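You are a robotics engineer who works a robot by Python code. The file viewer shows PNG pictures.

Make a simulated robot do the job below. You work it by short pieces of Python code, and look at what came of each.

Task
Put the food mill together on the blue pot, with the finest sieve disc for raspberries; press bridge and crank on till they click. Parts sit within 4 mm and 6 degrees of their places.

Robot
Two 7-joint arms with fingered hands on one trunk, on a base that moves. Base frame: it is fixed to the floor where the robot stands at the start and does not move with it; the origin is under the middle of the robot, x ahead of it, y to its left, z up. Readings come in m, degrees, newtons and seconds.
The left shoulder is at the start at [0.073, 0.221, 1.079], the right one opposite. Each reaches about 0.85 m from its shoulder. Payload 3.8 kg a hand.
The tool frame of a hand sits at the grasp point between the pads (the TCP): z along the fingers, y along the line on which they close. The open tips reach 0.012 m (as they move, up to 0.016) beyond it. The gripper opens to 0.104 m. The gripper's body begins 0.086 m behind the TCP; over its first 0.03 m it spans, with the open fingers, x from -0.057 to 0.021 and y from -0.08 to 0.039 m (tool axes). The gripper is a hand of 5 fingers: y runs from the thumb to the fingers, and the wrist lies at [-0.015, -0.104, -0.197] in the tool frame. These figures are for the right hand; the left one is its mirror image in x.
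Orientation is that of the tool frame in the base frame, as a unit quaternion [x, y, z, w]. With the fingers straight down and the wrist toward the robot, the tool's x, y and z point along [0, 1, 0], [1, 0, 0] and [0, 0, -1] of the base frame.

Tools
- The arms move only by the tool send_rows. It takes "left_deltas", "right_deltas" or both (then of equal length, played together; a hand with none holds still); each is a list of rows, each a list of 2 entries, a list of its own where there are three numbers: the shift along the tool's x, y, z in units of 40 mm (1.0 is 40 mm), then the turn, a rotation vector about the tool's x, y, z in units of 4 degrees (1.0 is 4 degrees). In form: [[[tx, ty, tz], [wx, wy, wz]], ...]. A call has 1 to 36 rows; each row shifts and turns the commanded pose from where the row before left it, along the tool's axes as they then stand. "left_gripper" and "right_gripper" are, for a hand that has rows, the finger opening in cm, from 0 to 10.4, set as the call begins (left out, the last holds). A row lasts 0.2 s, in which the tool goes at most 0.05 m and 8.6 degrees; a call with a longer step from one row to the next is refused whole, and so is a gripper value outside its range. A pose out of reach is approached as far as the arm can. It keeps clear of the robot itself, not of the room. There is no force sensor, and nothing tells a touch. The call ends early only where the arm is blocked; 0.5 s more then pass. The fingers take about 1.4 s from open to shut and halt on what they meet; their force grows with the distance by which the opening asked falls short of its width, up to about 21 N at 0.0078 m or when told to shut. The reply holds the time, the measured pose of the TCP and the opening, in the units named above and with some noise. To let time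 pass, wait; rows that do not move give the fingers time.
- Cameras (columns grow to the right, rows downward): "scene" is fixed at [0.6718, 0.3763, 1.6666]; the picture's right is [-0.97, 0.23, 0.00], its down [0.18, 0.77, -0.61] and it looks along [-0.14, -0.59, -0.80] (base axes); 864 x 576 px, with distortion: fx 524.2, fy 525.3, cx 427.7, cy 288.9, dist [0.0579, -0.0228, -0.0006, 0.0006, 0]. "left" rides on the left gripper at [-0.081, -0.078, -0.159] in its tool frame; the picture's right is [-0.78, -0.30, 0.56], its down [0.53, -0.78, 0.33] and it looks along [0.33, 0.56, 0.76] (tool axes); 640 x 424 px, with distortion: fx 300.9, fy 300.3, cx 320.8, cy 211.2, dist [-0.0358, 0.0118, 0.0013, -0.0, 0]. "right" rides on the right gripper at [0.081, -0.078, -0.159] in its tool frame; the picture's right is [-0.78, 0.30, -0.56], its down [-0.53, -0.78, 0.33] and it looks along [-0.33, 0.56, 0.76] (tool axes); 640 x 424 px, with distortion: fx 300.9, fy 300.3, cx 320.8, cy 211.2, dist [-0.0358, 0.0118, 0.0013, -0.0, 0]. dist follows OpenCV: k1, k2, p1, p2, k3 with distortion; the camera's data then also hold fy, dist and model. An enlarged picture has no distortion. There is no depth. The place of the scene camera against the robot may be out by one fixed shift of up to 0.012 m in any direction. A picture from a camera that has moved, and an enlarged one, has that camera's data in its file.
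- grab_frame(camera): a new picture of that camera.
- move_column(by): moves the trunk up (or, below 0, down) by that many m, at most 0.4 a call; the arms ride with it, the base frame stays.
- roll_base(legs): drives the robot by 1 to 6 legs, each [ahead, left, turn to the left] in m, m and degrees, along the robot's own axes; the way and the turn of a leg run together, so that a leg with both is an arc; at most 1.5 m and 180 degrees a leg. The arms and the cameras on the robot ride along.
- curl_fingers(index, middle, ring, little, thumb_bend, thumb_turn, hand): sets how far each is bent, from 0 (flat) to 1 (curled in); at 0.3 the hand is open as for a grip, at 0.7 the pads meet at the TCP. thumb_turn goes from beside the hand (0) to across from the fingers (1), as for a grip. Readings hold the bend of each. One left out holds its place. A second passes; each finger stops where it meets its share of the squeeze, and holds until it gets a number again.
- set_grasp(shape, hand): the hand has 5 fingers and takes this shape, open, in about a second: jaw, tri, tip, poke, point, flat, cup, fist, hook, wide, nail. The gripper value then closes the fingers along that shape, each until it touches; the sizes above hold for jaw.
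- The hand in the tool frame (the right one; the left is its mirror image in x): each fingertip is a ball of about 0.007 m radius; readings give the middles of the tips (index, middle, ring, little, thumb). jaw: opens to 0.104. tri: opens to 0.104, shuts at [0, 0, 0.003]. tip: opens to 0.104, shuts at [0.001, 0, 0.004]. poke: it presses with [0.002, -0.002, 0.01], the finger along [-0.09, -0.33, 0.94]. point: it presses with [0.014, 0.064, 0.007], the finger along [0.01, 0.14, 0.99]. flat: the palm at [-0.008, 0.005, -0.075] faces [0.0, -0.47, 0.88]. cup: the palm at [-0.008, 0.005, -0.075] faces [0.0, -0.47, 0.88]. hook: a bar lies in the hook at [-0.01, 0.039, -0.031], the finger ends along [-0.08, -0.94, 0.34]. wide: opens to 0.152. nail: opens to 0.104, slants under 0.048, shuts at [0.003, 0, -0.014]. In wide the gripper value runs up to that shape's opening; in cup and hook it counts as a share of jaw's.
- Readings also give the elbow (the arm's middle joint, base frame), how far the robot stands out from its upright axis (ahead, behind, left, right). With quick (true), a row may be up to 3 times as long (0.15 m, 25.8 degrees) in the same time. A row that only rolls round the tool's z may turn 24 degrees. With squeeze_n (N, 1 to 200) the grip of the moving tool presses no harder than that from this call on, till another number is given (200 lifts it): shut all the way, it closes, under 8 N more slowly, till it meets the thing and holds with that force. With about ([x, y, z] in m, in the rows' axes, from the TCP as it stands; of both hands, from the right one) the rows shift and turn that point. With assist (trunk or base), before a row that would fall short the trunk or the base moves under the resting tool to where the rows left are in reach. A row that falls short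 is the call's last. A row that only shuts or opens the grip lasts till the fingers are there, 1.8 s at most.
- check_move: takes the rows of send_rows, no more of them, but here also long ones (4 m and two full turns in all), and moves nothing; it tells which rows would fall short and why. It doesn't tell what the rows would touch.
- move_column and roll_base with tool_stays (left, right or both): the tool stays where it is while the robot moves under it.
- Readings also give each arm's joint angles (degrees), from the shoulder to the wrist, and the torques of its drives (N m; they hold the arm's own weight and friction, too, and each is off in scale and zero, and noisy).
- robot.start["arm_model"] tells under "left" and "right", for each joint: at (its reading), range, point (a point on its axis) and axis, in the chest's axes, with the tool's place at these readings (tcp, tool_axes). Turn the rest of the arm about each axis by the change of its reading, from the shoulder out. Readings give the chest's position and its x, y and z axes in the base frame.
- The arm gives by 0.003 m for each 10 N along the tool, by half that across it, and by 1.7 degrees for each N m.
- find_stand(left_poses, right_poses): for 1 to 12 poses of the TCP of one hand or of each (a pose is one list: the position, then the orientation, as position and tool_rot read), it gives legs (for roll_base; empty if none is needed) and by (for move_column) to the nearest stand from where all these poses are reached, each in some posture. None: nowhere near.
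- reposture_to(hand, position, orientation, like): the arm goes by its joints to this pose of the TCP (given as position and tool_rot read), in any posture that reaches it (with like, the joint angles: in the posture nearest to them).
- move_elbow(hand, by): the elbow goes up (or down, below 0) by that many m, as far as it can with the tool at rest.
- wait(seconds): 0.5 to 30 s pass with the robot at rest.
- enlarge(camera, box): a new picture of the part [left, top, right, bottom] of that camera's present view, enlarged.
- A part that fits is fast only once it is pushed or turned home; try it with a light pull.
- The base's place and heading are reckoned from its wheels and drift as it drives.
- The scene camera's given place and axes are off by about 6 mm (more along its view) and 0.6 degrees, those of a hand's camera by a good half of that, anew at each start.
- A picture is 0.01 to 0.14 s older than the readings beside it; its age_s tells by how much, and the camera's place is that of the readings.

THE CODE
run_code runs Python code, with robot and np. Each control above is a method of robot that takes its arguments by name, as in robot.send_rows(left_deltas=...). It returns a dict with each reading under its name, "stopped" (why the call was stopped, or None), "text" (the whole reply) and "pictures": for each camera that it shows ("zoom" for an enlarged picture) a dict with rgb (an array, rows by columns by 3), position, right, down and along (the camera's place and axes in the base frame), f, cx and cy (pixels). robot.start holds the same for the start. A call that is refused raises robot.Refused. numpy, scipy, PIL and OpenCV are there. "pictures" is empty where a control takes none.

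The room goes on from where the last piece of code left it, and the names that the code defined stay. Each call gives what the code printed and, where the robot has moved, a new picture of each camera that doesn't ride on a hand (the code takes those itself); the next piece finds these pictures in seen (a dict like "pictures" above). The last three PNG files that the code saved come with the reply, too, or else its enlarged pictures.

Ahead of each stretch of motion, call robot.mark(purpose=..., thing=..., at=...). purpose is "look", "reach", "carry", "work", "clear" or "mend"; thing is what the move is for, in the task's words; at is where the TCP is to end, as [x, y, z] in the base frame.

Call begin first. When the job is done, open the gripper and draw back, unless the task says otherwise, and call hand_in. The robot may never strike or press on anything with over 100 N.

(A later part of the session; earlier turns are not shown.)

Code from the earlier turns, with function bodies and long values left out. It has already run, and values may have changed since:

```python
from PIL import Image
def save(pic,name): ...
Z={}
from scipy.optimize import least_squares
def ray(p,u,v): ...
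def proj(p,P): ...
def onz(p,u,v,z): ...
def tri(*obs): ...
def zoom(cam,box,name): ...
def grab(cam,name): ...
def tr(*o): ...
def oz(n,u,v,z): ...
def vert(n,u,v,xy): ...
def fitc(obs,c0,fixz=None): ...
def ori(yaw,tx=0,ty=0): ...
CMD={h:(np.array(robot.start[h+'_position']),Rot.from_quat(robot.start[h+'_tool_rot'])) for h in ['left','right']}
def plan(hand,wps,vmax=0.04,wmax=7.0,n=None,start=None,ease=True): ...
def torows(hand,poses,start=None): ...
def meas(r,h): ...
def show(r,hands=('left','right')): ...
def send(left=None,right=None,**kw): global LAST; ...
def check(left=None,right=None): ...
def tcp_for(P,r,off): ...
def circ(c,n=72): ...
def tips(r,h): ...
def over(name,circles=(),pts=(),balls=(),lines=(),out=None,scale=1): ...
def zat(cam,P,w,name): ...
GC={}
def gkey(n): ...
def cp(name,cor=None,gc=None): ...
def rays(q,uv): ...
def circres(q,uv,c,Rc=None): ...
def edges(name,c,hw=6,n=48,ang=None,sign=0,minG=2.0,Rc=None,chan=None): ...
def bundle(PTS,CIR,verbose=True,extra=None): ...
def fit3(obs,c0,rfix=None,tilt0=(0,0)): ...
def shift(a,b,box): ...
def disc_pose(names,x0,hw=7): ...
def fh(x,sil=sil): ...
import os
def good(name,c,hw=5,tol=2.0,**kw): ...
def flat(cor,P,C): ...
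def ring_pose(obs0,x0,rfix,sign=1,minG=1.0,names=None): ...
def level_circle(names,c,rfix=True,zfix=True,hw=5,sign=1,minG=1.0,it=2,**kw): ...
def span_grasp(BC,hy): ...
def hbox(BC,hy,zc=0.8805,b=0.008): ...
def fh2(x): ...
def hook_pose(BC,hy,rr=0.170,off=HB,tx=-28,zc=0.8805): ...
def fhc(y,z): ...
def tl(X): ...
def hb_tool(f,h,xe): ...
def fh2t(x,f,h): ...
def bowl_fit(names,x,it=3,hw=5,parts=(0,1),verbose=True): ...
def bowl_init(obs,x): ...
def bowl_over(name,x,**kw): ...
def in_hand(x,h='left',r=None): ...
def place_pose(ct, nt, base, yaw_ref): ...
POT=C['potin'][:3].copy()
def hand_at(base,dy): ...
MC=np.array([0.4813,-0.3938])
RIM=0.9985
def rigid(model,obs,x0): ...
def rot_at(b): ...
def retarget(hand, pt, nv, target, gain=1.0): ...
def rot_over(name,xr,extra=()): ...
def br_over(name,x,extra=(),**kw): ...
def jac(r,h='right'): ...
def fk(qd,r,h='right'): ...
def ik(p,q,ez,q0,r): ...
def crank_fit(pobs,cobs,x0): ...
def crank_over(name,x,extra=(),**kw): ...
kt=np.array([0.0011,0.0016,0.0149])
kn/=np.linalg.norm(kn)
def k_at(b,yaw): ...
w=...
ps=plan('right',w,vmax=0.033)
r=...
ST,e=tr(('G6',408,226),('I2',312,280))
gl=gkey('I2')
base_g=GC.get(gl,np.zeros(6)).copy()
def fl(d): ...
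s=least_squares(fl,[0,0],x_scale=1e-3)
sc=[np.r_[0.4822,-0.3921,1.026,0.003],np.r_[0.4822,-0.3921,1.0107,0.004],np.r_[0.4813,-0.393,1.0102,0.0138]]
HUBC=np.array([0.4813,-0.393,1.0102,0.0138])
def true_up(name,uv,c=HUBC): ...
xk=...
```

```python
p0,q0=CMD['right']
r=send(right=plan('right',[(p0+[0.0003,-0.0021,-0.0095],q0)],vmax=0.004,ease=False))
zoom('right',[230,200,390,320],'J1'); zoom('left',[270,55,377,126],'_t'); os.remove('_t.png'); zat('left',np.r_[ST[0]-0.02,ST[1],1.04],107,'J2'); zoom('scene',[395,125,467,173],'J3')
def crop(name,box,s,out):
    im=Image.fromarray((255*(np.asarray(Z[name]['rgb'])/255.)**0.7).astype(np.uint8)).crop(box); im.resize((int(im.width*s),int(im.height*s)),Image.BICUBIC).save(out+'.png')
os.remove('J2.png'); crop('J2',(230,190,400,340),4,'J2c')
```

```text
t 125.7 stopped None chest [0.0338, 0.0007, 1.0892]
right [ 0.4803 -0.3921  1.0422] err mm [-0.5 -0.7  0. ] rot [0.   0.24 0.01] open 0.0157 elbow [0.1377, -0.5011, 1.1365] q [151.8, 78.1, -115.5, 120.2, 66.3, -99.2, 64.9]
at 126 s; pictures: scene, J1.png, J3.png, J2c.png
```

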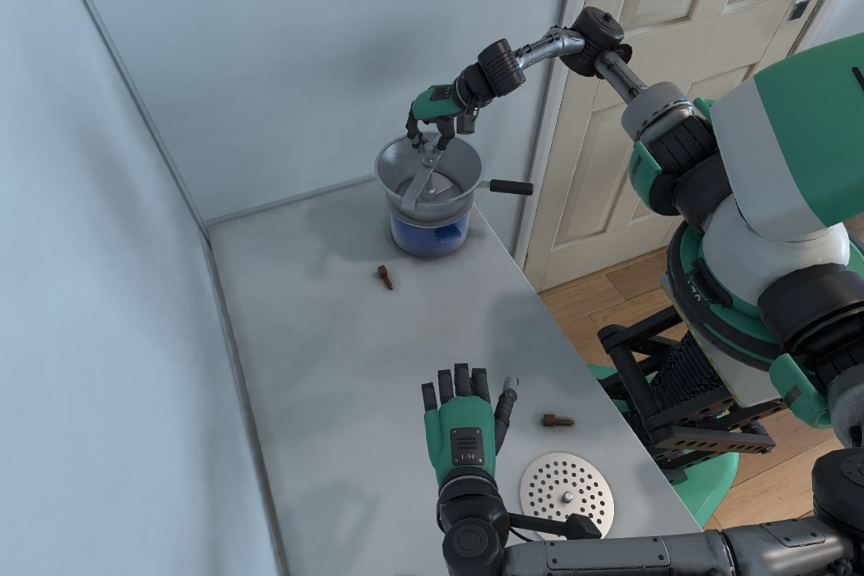

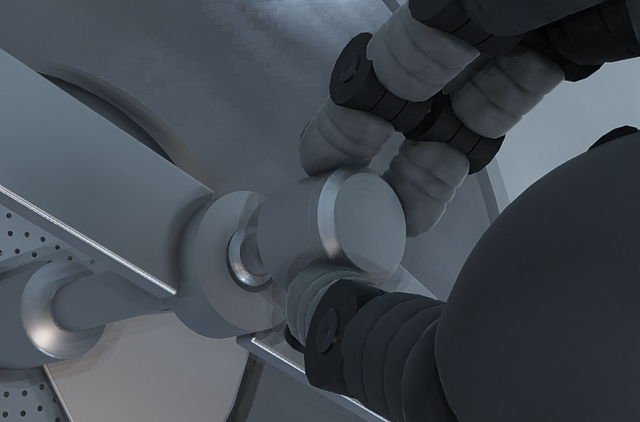

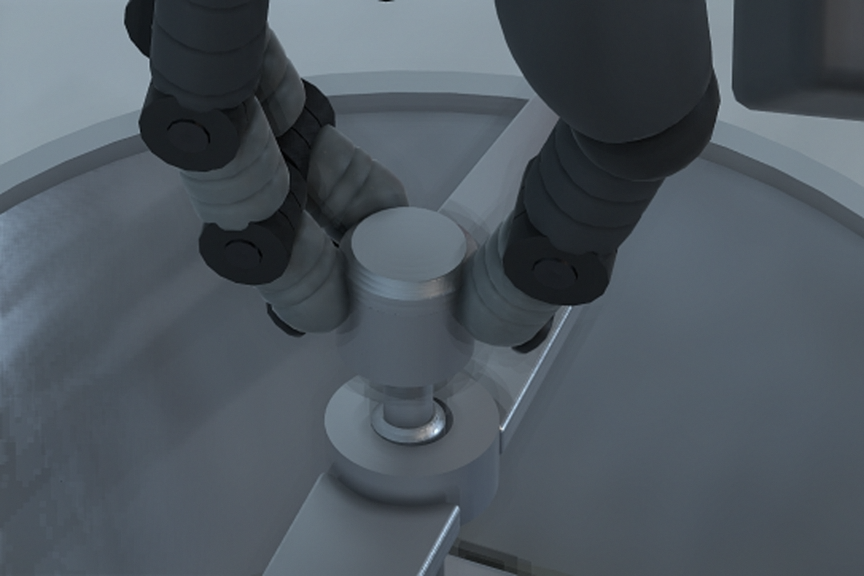

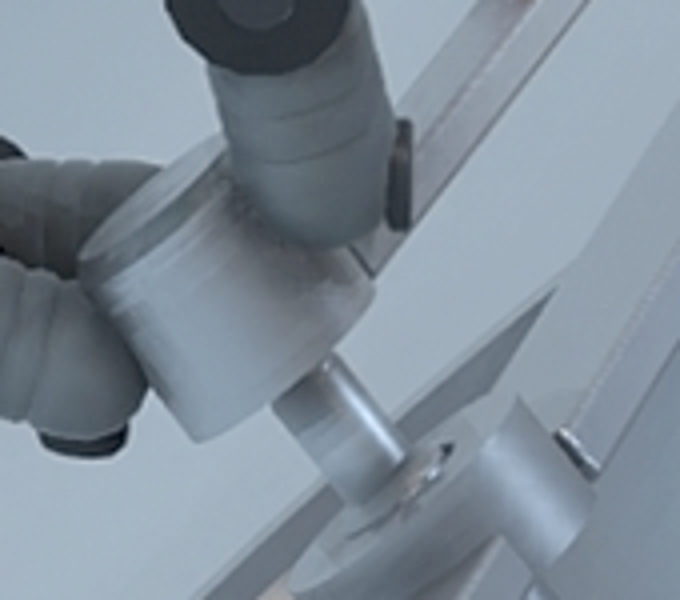

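```python
p0,q0=CMD['right']
ps=[(p0+[0.0002,-0.0010,-0.0004],q0)]+plan('right',[(p0+[0.0002,-0.0010,-0.010],q0)],vmax=0.0025,ease=False,start=(p0+[0.0002,-0.0010,-0.0004],q0))
r=send(right=ps); print(r['right_fingertips'],r['right_joint torques'])
zoom('right',[230,200,390,320],'K1'); zat('left',np.r_[ST[0]-0.02,ST[1],1.04],107,'K2'); zoom('scene',[395,125,467,173],'K3')
os.remove('K2.png'); crop('K2',(230,120,430,340),3,'K2c'); print('hub in hand px',shift('J1','K1',(300,160,420,290)))
```

```text
t 127.1 stopped None chest [0.0335, 0.0008, 1.0892]
right [ 0.4813 -0.3921  1.0323] err mm [0.3 0.3 0.1] rot [0.   0.24 0.01] open 0.0162 elbow [0.1379, -0.5007, 1.1308] q [150.7, 78.8, -115.8, 120.9, 65.3, -98.5, 65.4]
[[0.0088, 0.0141, 0.0032], [-0.0089, 0.0122, 0.0029], [-0.0249, -0.0034, -0.066], [-0.0372, -0.0049, -0.0699], [0.0004, -0.015, 0.0017]] [7.89, -7.51, 5.95, -1.15, -1.21, 0.35, 0.0]
hub in hand px ((0.19583825018538903, 2.1922441603477267), 0.8992278927932551)
at 127 s; pictures: scene, K1.png, K3.png, K2c.png
```

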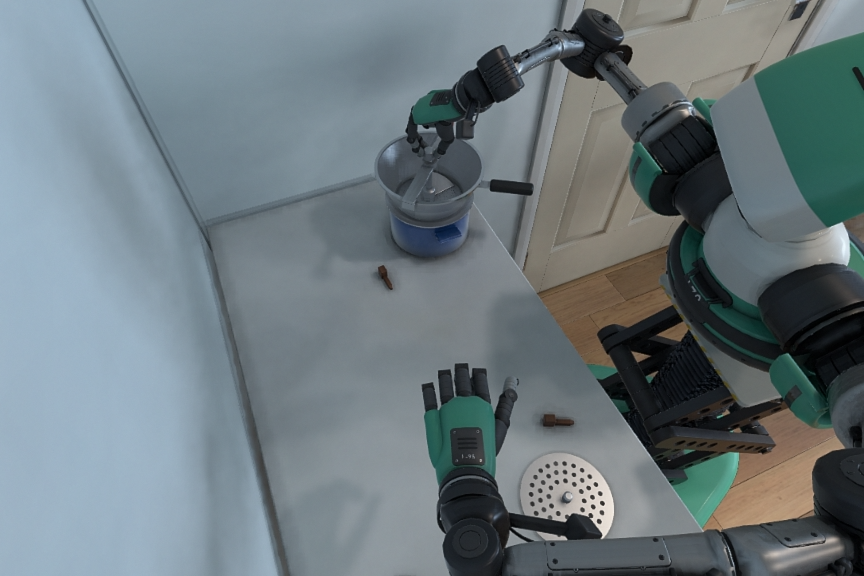

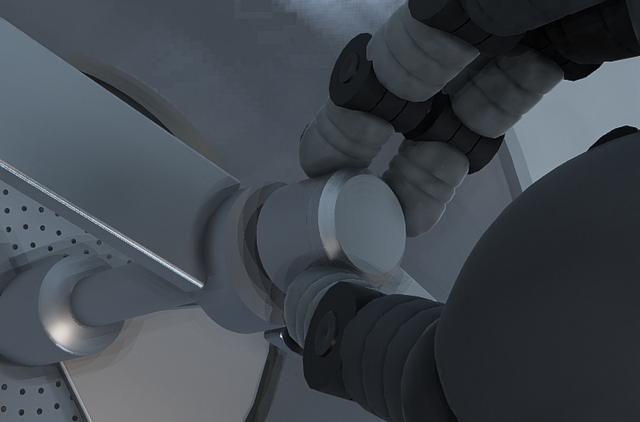

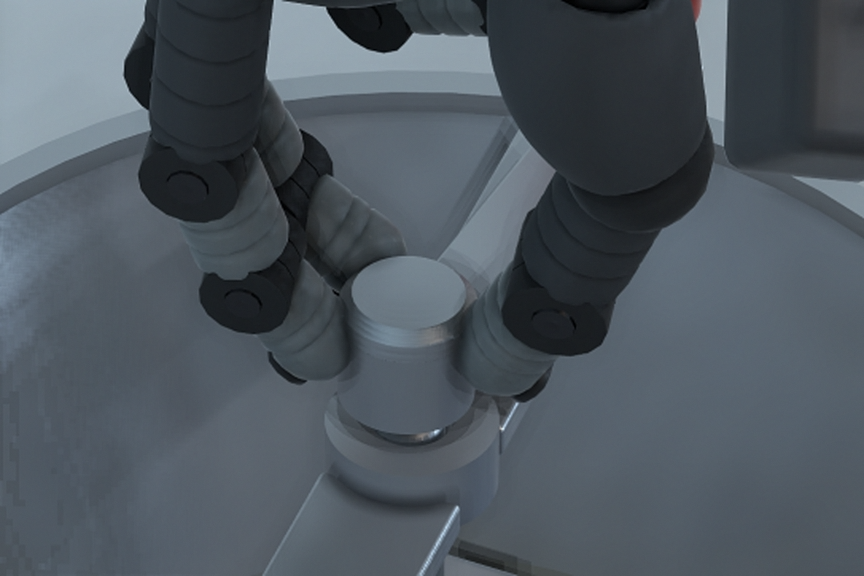

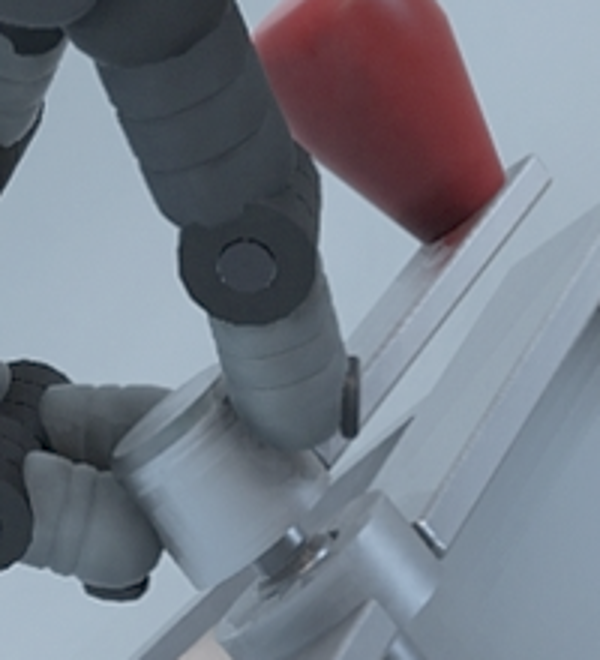

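```python
p0,q0=CMD['right']; z_entry=p0[2]
robot.mark(purpose='work',thing='crank',at=list(map(float,p0-[0,0,0.0065])))
r=send(right=plan('right',[(p0+[0,0,-0.011],q0)],vmax=0.002,ease=False)); print(r['right_fingertips'],r['right_joint torques'])
zoom('right',[230,200,390,320],'M1'); zat('left',np.r_[ST[0]-0.02,ST[1],1.04],107,'M2'); zoom('scene',[395,125,467,173],'M3')
os.remove('M2.png'); crop('M2',(230,120,430,340),3,'M2c'); print('hub in hand px',shift('K1','M1',(300,160,420,290)))
```

```text
t 128.7 stopped None chest [0.0331, 0.0015, 1.0889]
right [ 0.4815 -0.3918  1.0259] err mm [0.5 0.6 4.7] rot [-0.04 -0.17  0.05] open 0.0175 elbow [0.1336, -0.5018, 1.1312] q [149.8, 79.5, -115.9, 121.7, 64.2, -97.8, 66.0]
[[0.0075, 0.0143, 0.0024], [-0.0089, 0.0122, 0.0029], [-0.0249, -0.0034, -0.066], [-0.0372, -0.0049, -0.0699], [0.0005, -0.0147, 0.002]] [4.82, -6.47, 2.91, -0.89, -0.08, 0.13, -0.08]
hub in hand px ((7.964034297761216, -4.554671097057067), 0.5935250647274064)
at 129 s; pictures: scene, M1.png, M3.png, M2c.png
```

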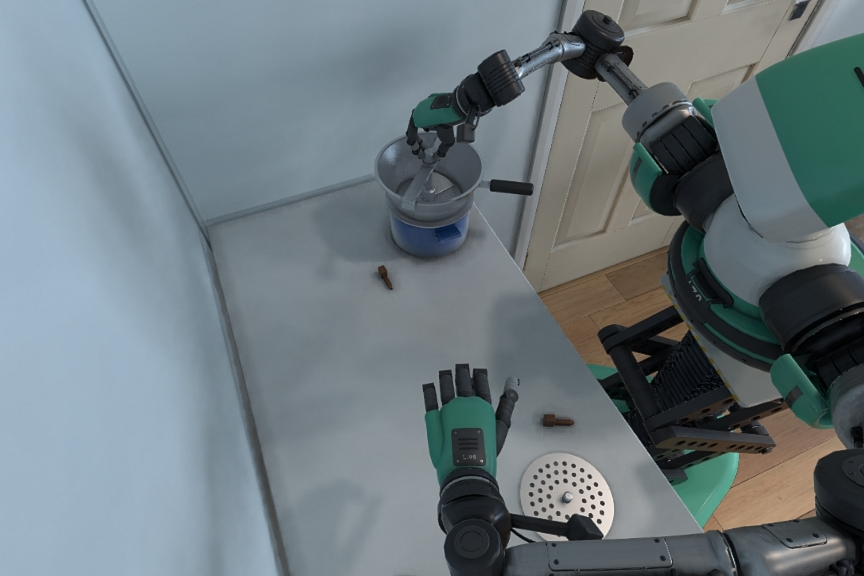

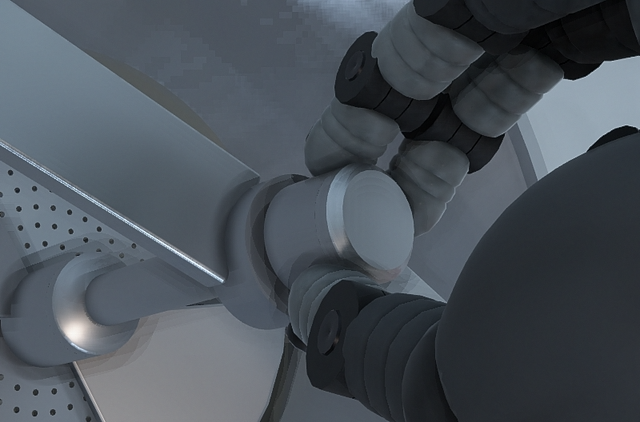

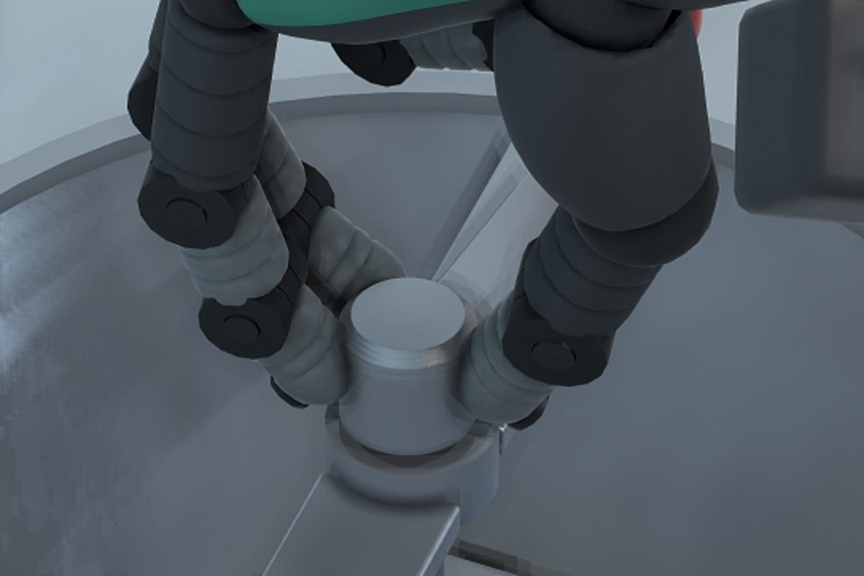

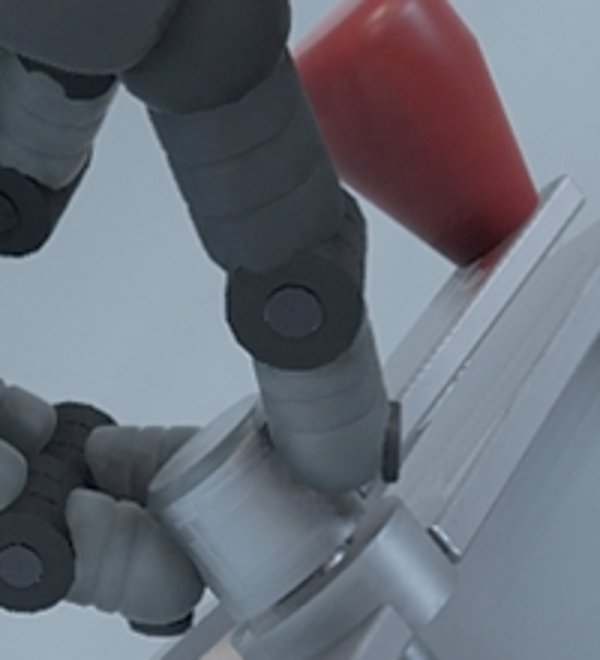

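```python
p0,q0=CMD['right']
r=send(right=plan('right',[(p0+[0,0,-0.004],q0)],vmax=0.0015,ease=False)); print(r['right_fingertips'],r['right_joint torques'])
zoom('right',[230,200,390,320],'N1'); zat('left',np.r_[ST[0]-0.02,ST[1],1.04],107,'N2'); zoom('scene',[395,125,467,173],'N3')
os.remove('N2.png'); crop('N2',(230,120,430,340),3,'N2c'); print('hub in hand px',shift('M1','N1',(300,160,420,290)),'scene',shift('M3','N3',(335,265,480,460)))
```

```text
t 129.7 stopped None chest [0.031, 0.0006, 1.0882]
right [ 0.48   -0.392   1.0248] err mm [-1.   0.4  7.6] rot [-0.14 -0.47  0.08] open 0.0164 elbow [0.1336, -0.5036, 1.1263] q [149.5, 79.6, -115.9, 121.9, 63.8, -97.6, 66.2]
[[0.0075, 0.0143, 0.0024], [-0.0089, 0.0121, 0.0033], [-0.0249, -0.0034, -0.066], [-0.0372, -0.0049, -0.0699], [0.0005, -0.0147, 0.002]] [2.53, -6.07, 0.81, -0.1, 0.63, 0.16, -0.06]
hub in hand px ((4.742529046305592, -1.98164401529597), 0.8181546743416492) scene ((-0.14694618066322107, 0.546912443610637), 0.8622225303649902)
at 130 s; pictures: scene, N1.png, N3.png, N2c.png
```

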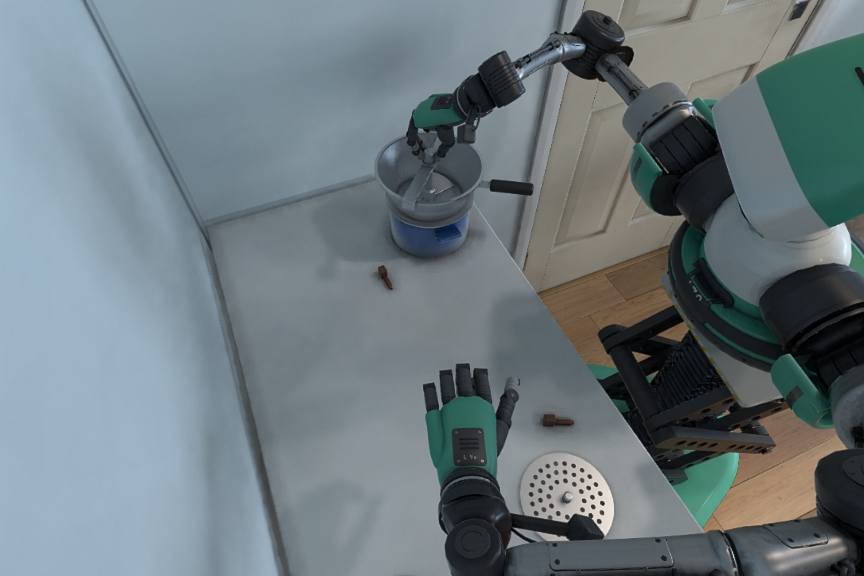

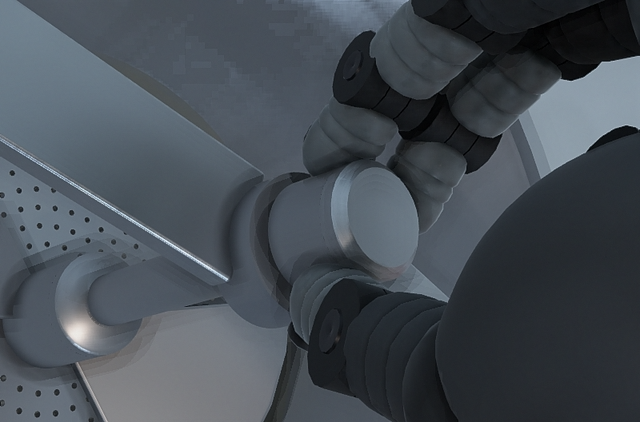

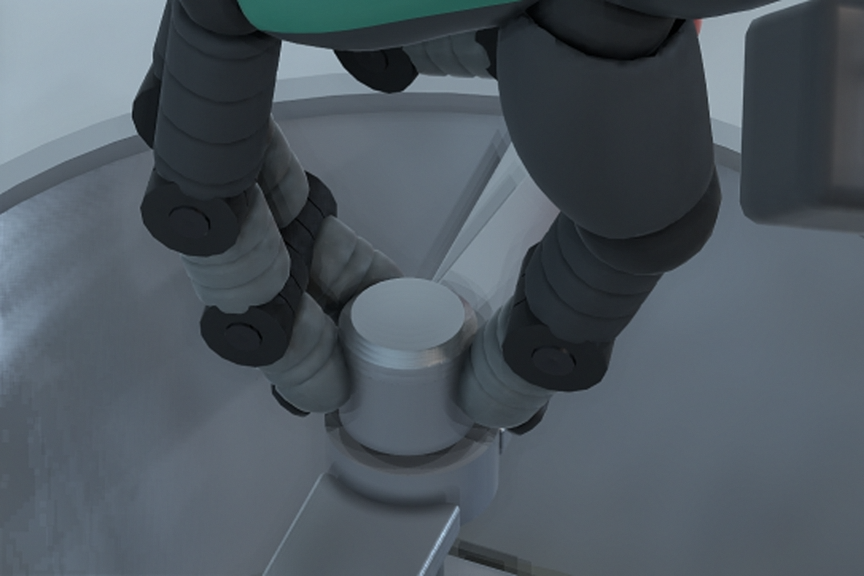

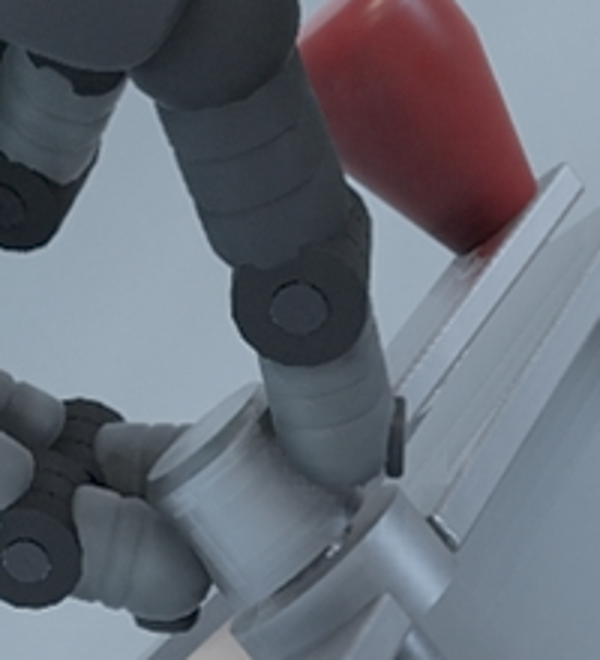

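```python
zoom('scene',[395,150,467,205],'O0')
p0,q0=CMD['right']; tgt=np.r_[p0[:2],1.0305]
robot.mark(purpose='work',thing='crank',at=list(map(float,tgt)))
r=send(right=plan('right',[(tgt,q0)],vmax=0.003,ease=False)); print(r['right_fingertips'],r['right_joint torques'])
zoom('scene',[395,150,467,205],'O1'); zat('left',np.r_[ST[0]-0.02,ST[1],1.04],107,'O2'); os.remove('O2.png'); crop('O2',(230,120,430,340),3,'O2c')
```

```text
t 131.1 stopped None chest [0.0341, 0.0002, 1.089]
right [ 0.4801 -0.3928  1.0316] err mm [-0.9 -0.4  1.1] rot [0.05 0.14 0.02] open 0.0161 elbow [0.1377, -0.5049, 1.1332] q [149.7, 79.2, -115.0, 121.3, 64.8, -98.4, 65.6]
[[0.0087, 0.0145, 0.003], [-0.0089, 0.0121, 0.0033], [-0.0249, -0.0034, -0.066], [-0.0372, -0.0049, -0.0699], [0.0008, -0.0149, 0.0026]] [8.98, -8.54, 6.7, -1.45, -1.35, 0.39, -0.01]
at 131 s; pictures: scene, O0.png, O1.png, O2c.png
```

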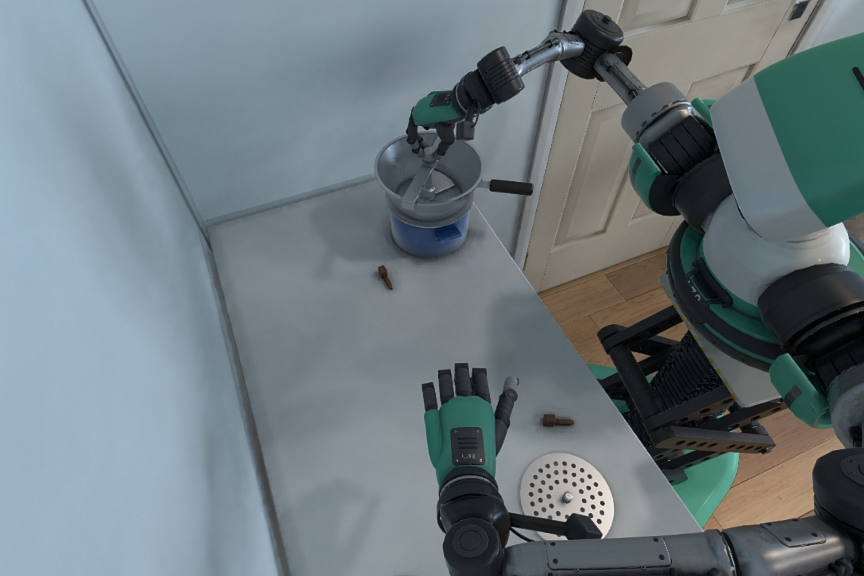

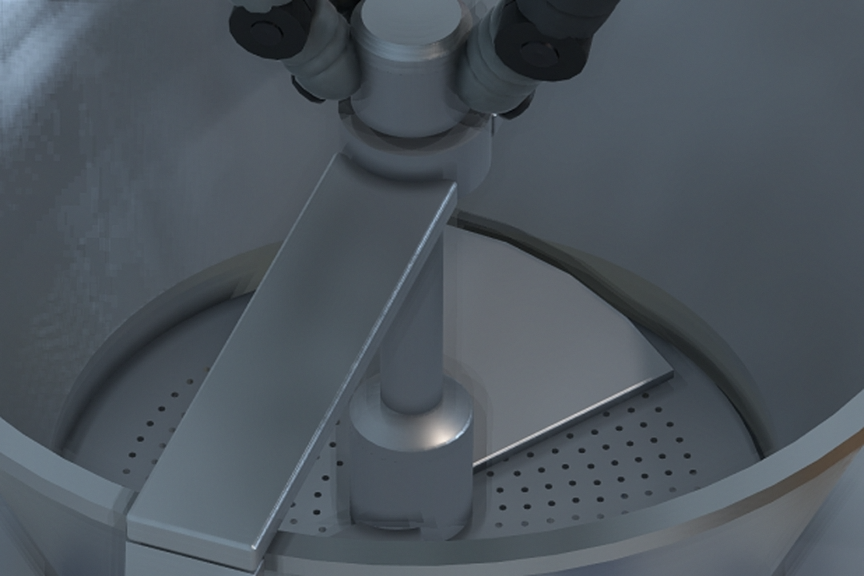

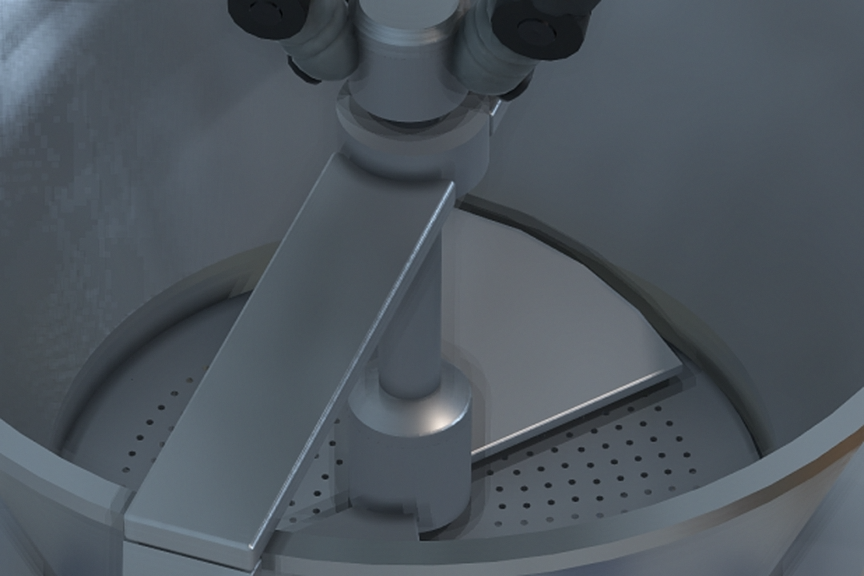

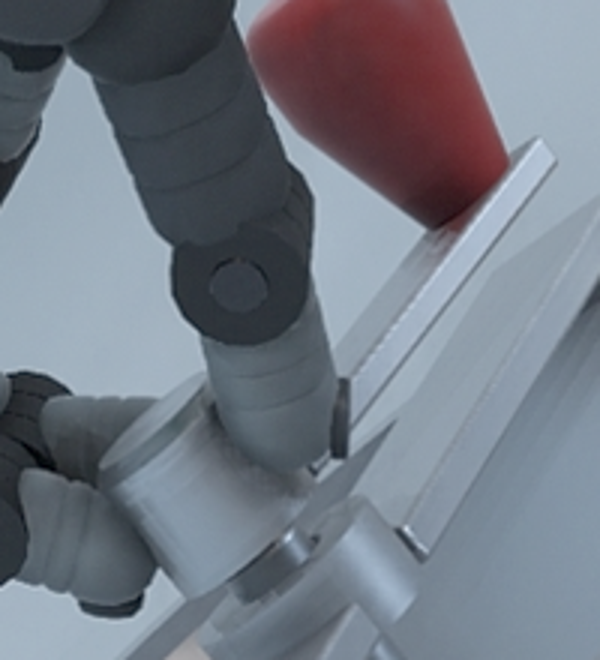

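```python
p0,q0=CMD['right']; tgt=np.r_[p0[:2],1.0255]
robot.mark(purpose='work',thing='crank',at=list(map(float,tgt)))
r=send(right=plan('right',[(tgt,q0)],vmax=0.003,ease=False))
END=np.array([0.41,-0.40,1.17])
robot.mark(purpose='clear',thing='crank',at=list(map(float,END)))
r=send(right=[CMD['right']],right_gripper=4.4)
p0,q0=CMD['right']
ps=plan('right',[(p0+[0,0,0.06],q0),(END,ori(-15))],vmax=0.035)
rr=check(right=ps)
if 'every row is in reach' in rr and r['right_opening']>0.04:
    r=send(right=ps,right_gripper=10.4)
zoom('scene',[350,100,540,265],'P1'); zat('left',np.r_[MC,0.99],140,'P2'); grab('right','R6')
```

```text
t 132.0 stopped None chest [0.0339, 0.0002, 1.0891]
right [ 0.4812 -0.3935  1.0257] err mm [ 0.2 -1.1  0.2] rot [ 0.01 -0.03 -0.12] open 0.0158 elbow [0.1355, -0.5044, 1.1291] q [149.3, 79.4, -115.1, 121.6, 64.4, -98.1, 65.9]
t 133.7 stopped None chest [0.0342, 0.0002, 1.0891]
right [ 0.4812 -0.3927  1.0255] err mm [ 0.2 -0.3  0. ] rot [ 0.01 -0.03 -0.12] open 0.0442 elbow [0.1355, -0.5044, 1.1291] q [149.2, 79.4, -115.2, 121.6, 64.3, -98.1, 65.9]
every row is in reach
right fingertips at the last pose, as now bent (base frame): [[0.44, -0.399, 1.166], [0.436, -0.416, 1.166], [0.397, -0.423, 1.227], [0.393, -0.434, 1.232], [0.382, -0.392, 1.168]]
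t 136.0 stopped None chest [0.0335, 0.0009, 1.0872]
right [ 0.4094 -0.3993  1.1708] err mm [-0.6  0.7  0.8] rot [-0.34 -0.12 -0.11] open 0.0966 elbow [0.1154, -0.5087, 1.1316] q [155.2, 83.2, -91.0, 109.9, 88.4, -107.5, 37.2]
at 139 s; pictures: scene, P1.png, P2.png, R6.png
```

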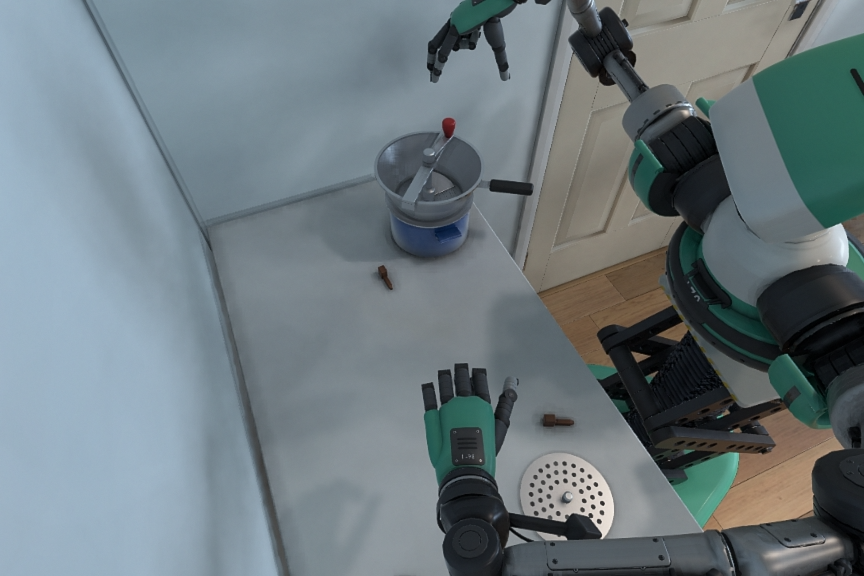

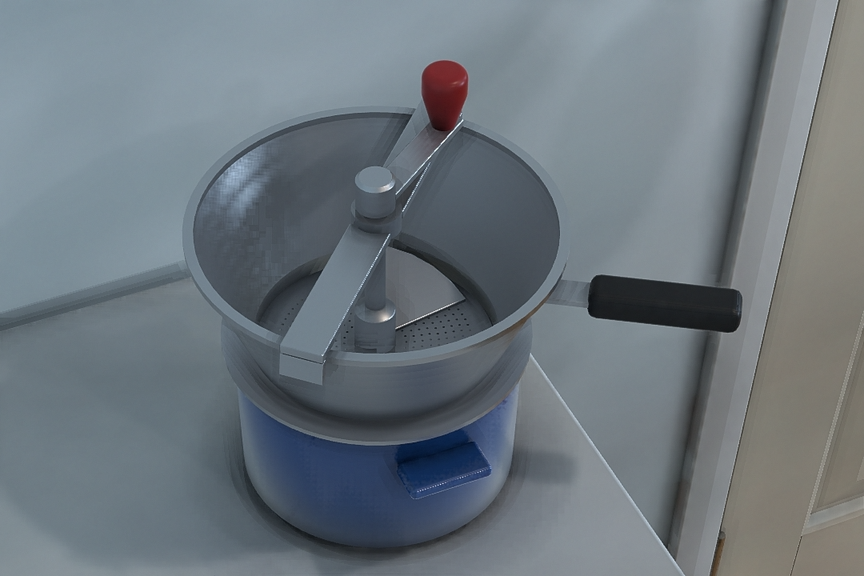

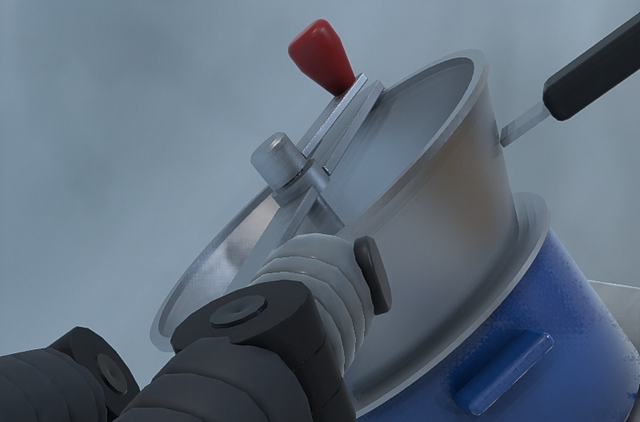

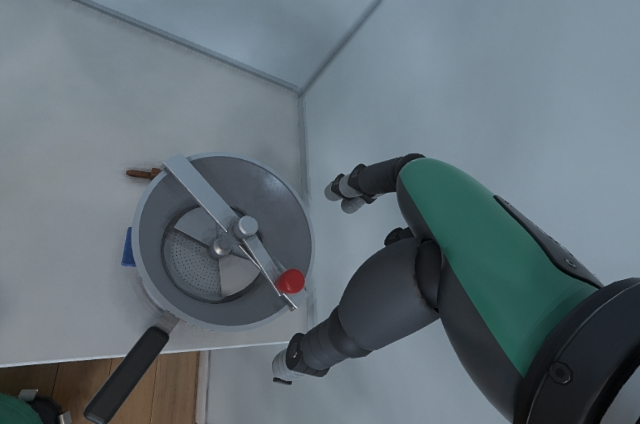

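```python
zoom('right',[120,140,330,340],'Q1'); zoom('scene',[365,155,495,265],'Q2'); zoom('scene',[395,150,467,205],'Q3'); zoom('scene',[350,100,540,265],'Q4')
print('pot moved px',shift('u3','Q2',(380,380,700,560)),'change since last picture',np.abs(Z['Q4']['rgb'].astype(float)-Z['P1']['rgb']).mean(),shift('P1','Q4',(330,50,480,240)))
cb2=level_circle(['Q1','Q4'],np.r_[MC,RIM,0.1006],sign=1,zfix=False); print('bowl - pot mm',(cb2[:2]-POT[:2])*1000)
xf=bowl_fit(['Q1','Q4'],np.r_[cb2[:3],0,0],parts=(0,),hw=3)
print('rotor hub vs pressed picture px',shift('O0','Q3',(345,370,480,540)),'bridge',shift('O0','Q3',(120,400,300,576)))
u=lambda P_:proj(cp('Q1'),P_)[0]
print(u([0.482,-0.393,1.032]),u([0.4826,-0.3931,0.938]))
over('Q1',circles=[cb2,np.r_[cb2[:2],1.0318,0.0089],np.r_[cb2[:2],0.938,0.012],np.r_[cb2[:2],0.9135,0.0702]],scale=1.5); os.remove('Q2.png'); os.remove('Q4.png'); os.remove('Q1.png')
a=np.asarray(Z['S0']['rgb']); b=np.asarray(grab('scene','S9')['rgb']); os.remove('S9.png')
print('peg, coarse disc px',shift('S0','S9',(535,405,583,437)),shift('S0','S9',(515,448,620,552)))
```

```text
pot moved px ((-0.05335283792882706, 0.0018366699251544105), 0.8987685145272148) change since last picture 0.919659984782236 ((0.02446742050845785, -0.01805042844938498), 0.9826543729835087)
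level circle [ 0.4829 -0.3931  0.9994  0.1006] med res 0.8 {'Q1': 84, 'Q4': 85}
bowl - pot mm [ 1.8471 -1.4503]
rim [ 0.4829 -0.3931  0.9993] tilt [-0.4 -0.5] base [ 0.4836 -0.3937  0.9063] lowest 0.9056 res 0.51 [('Q1', 0, 84), ('Q4', 0, 85)]
rotor hub vs pressed picture px ((-2.604626717900146, -1.8310432888542607), 0.7466256957191498) bridge ((-2.4166105357709995, -0.5917427718224104), 0.790905709443269)
[370.7211 181.0151] [315.5211 224.7543]
peg, coarse disc px ((0.07079174353750162, 0.05274179283708058), 0.9987502706547579) ((-0.024092513932515658, 0.1384662394426357), 0.7360439210598688)
at 145 s; pictures: Q3.png, Q1_o.png
```

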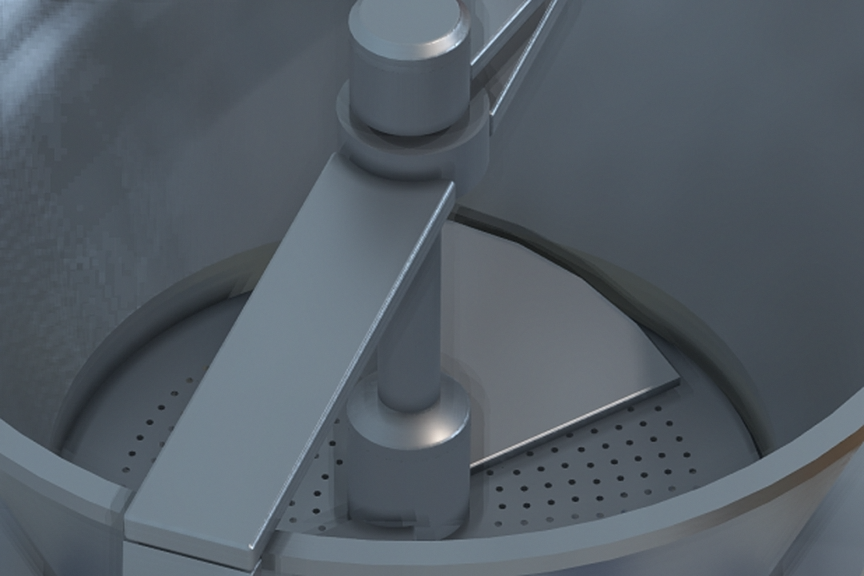

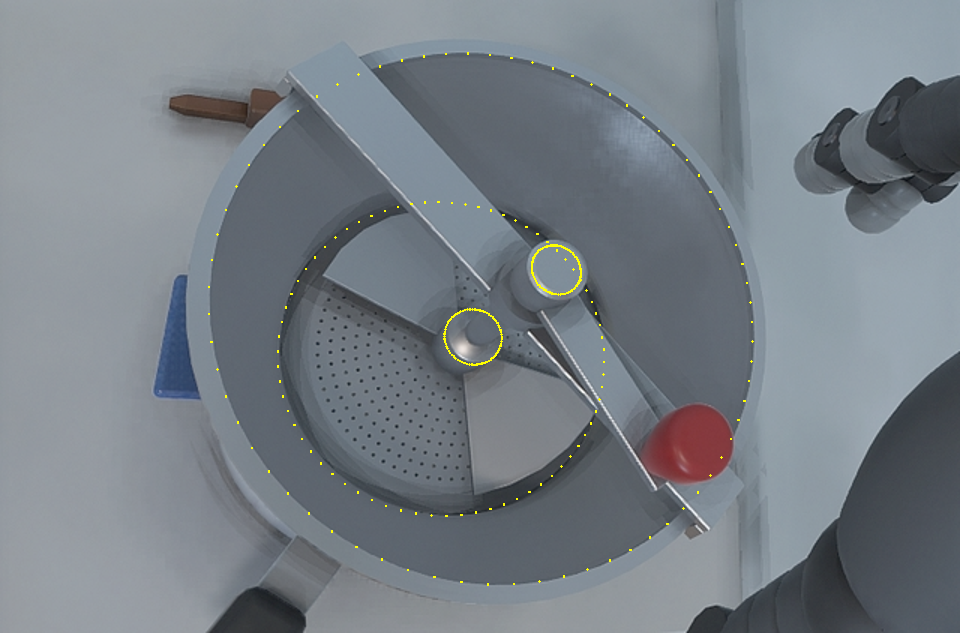

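Request:
hand_in()

```text
Handed in.
```

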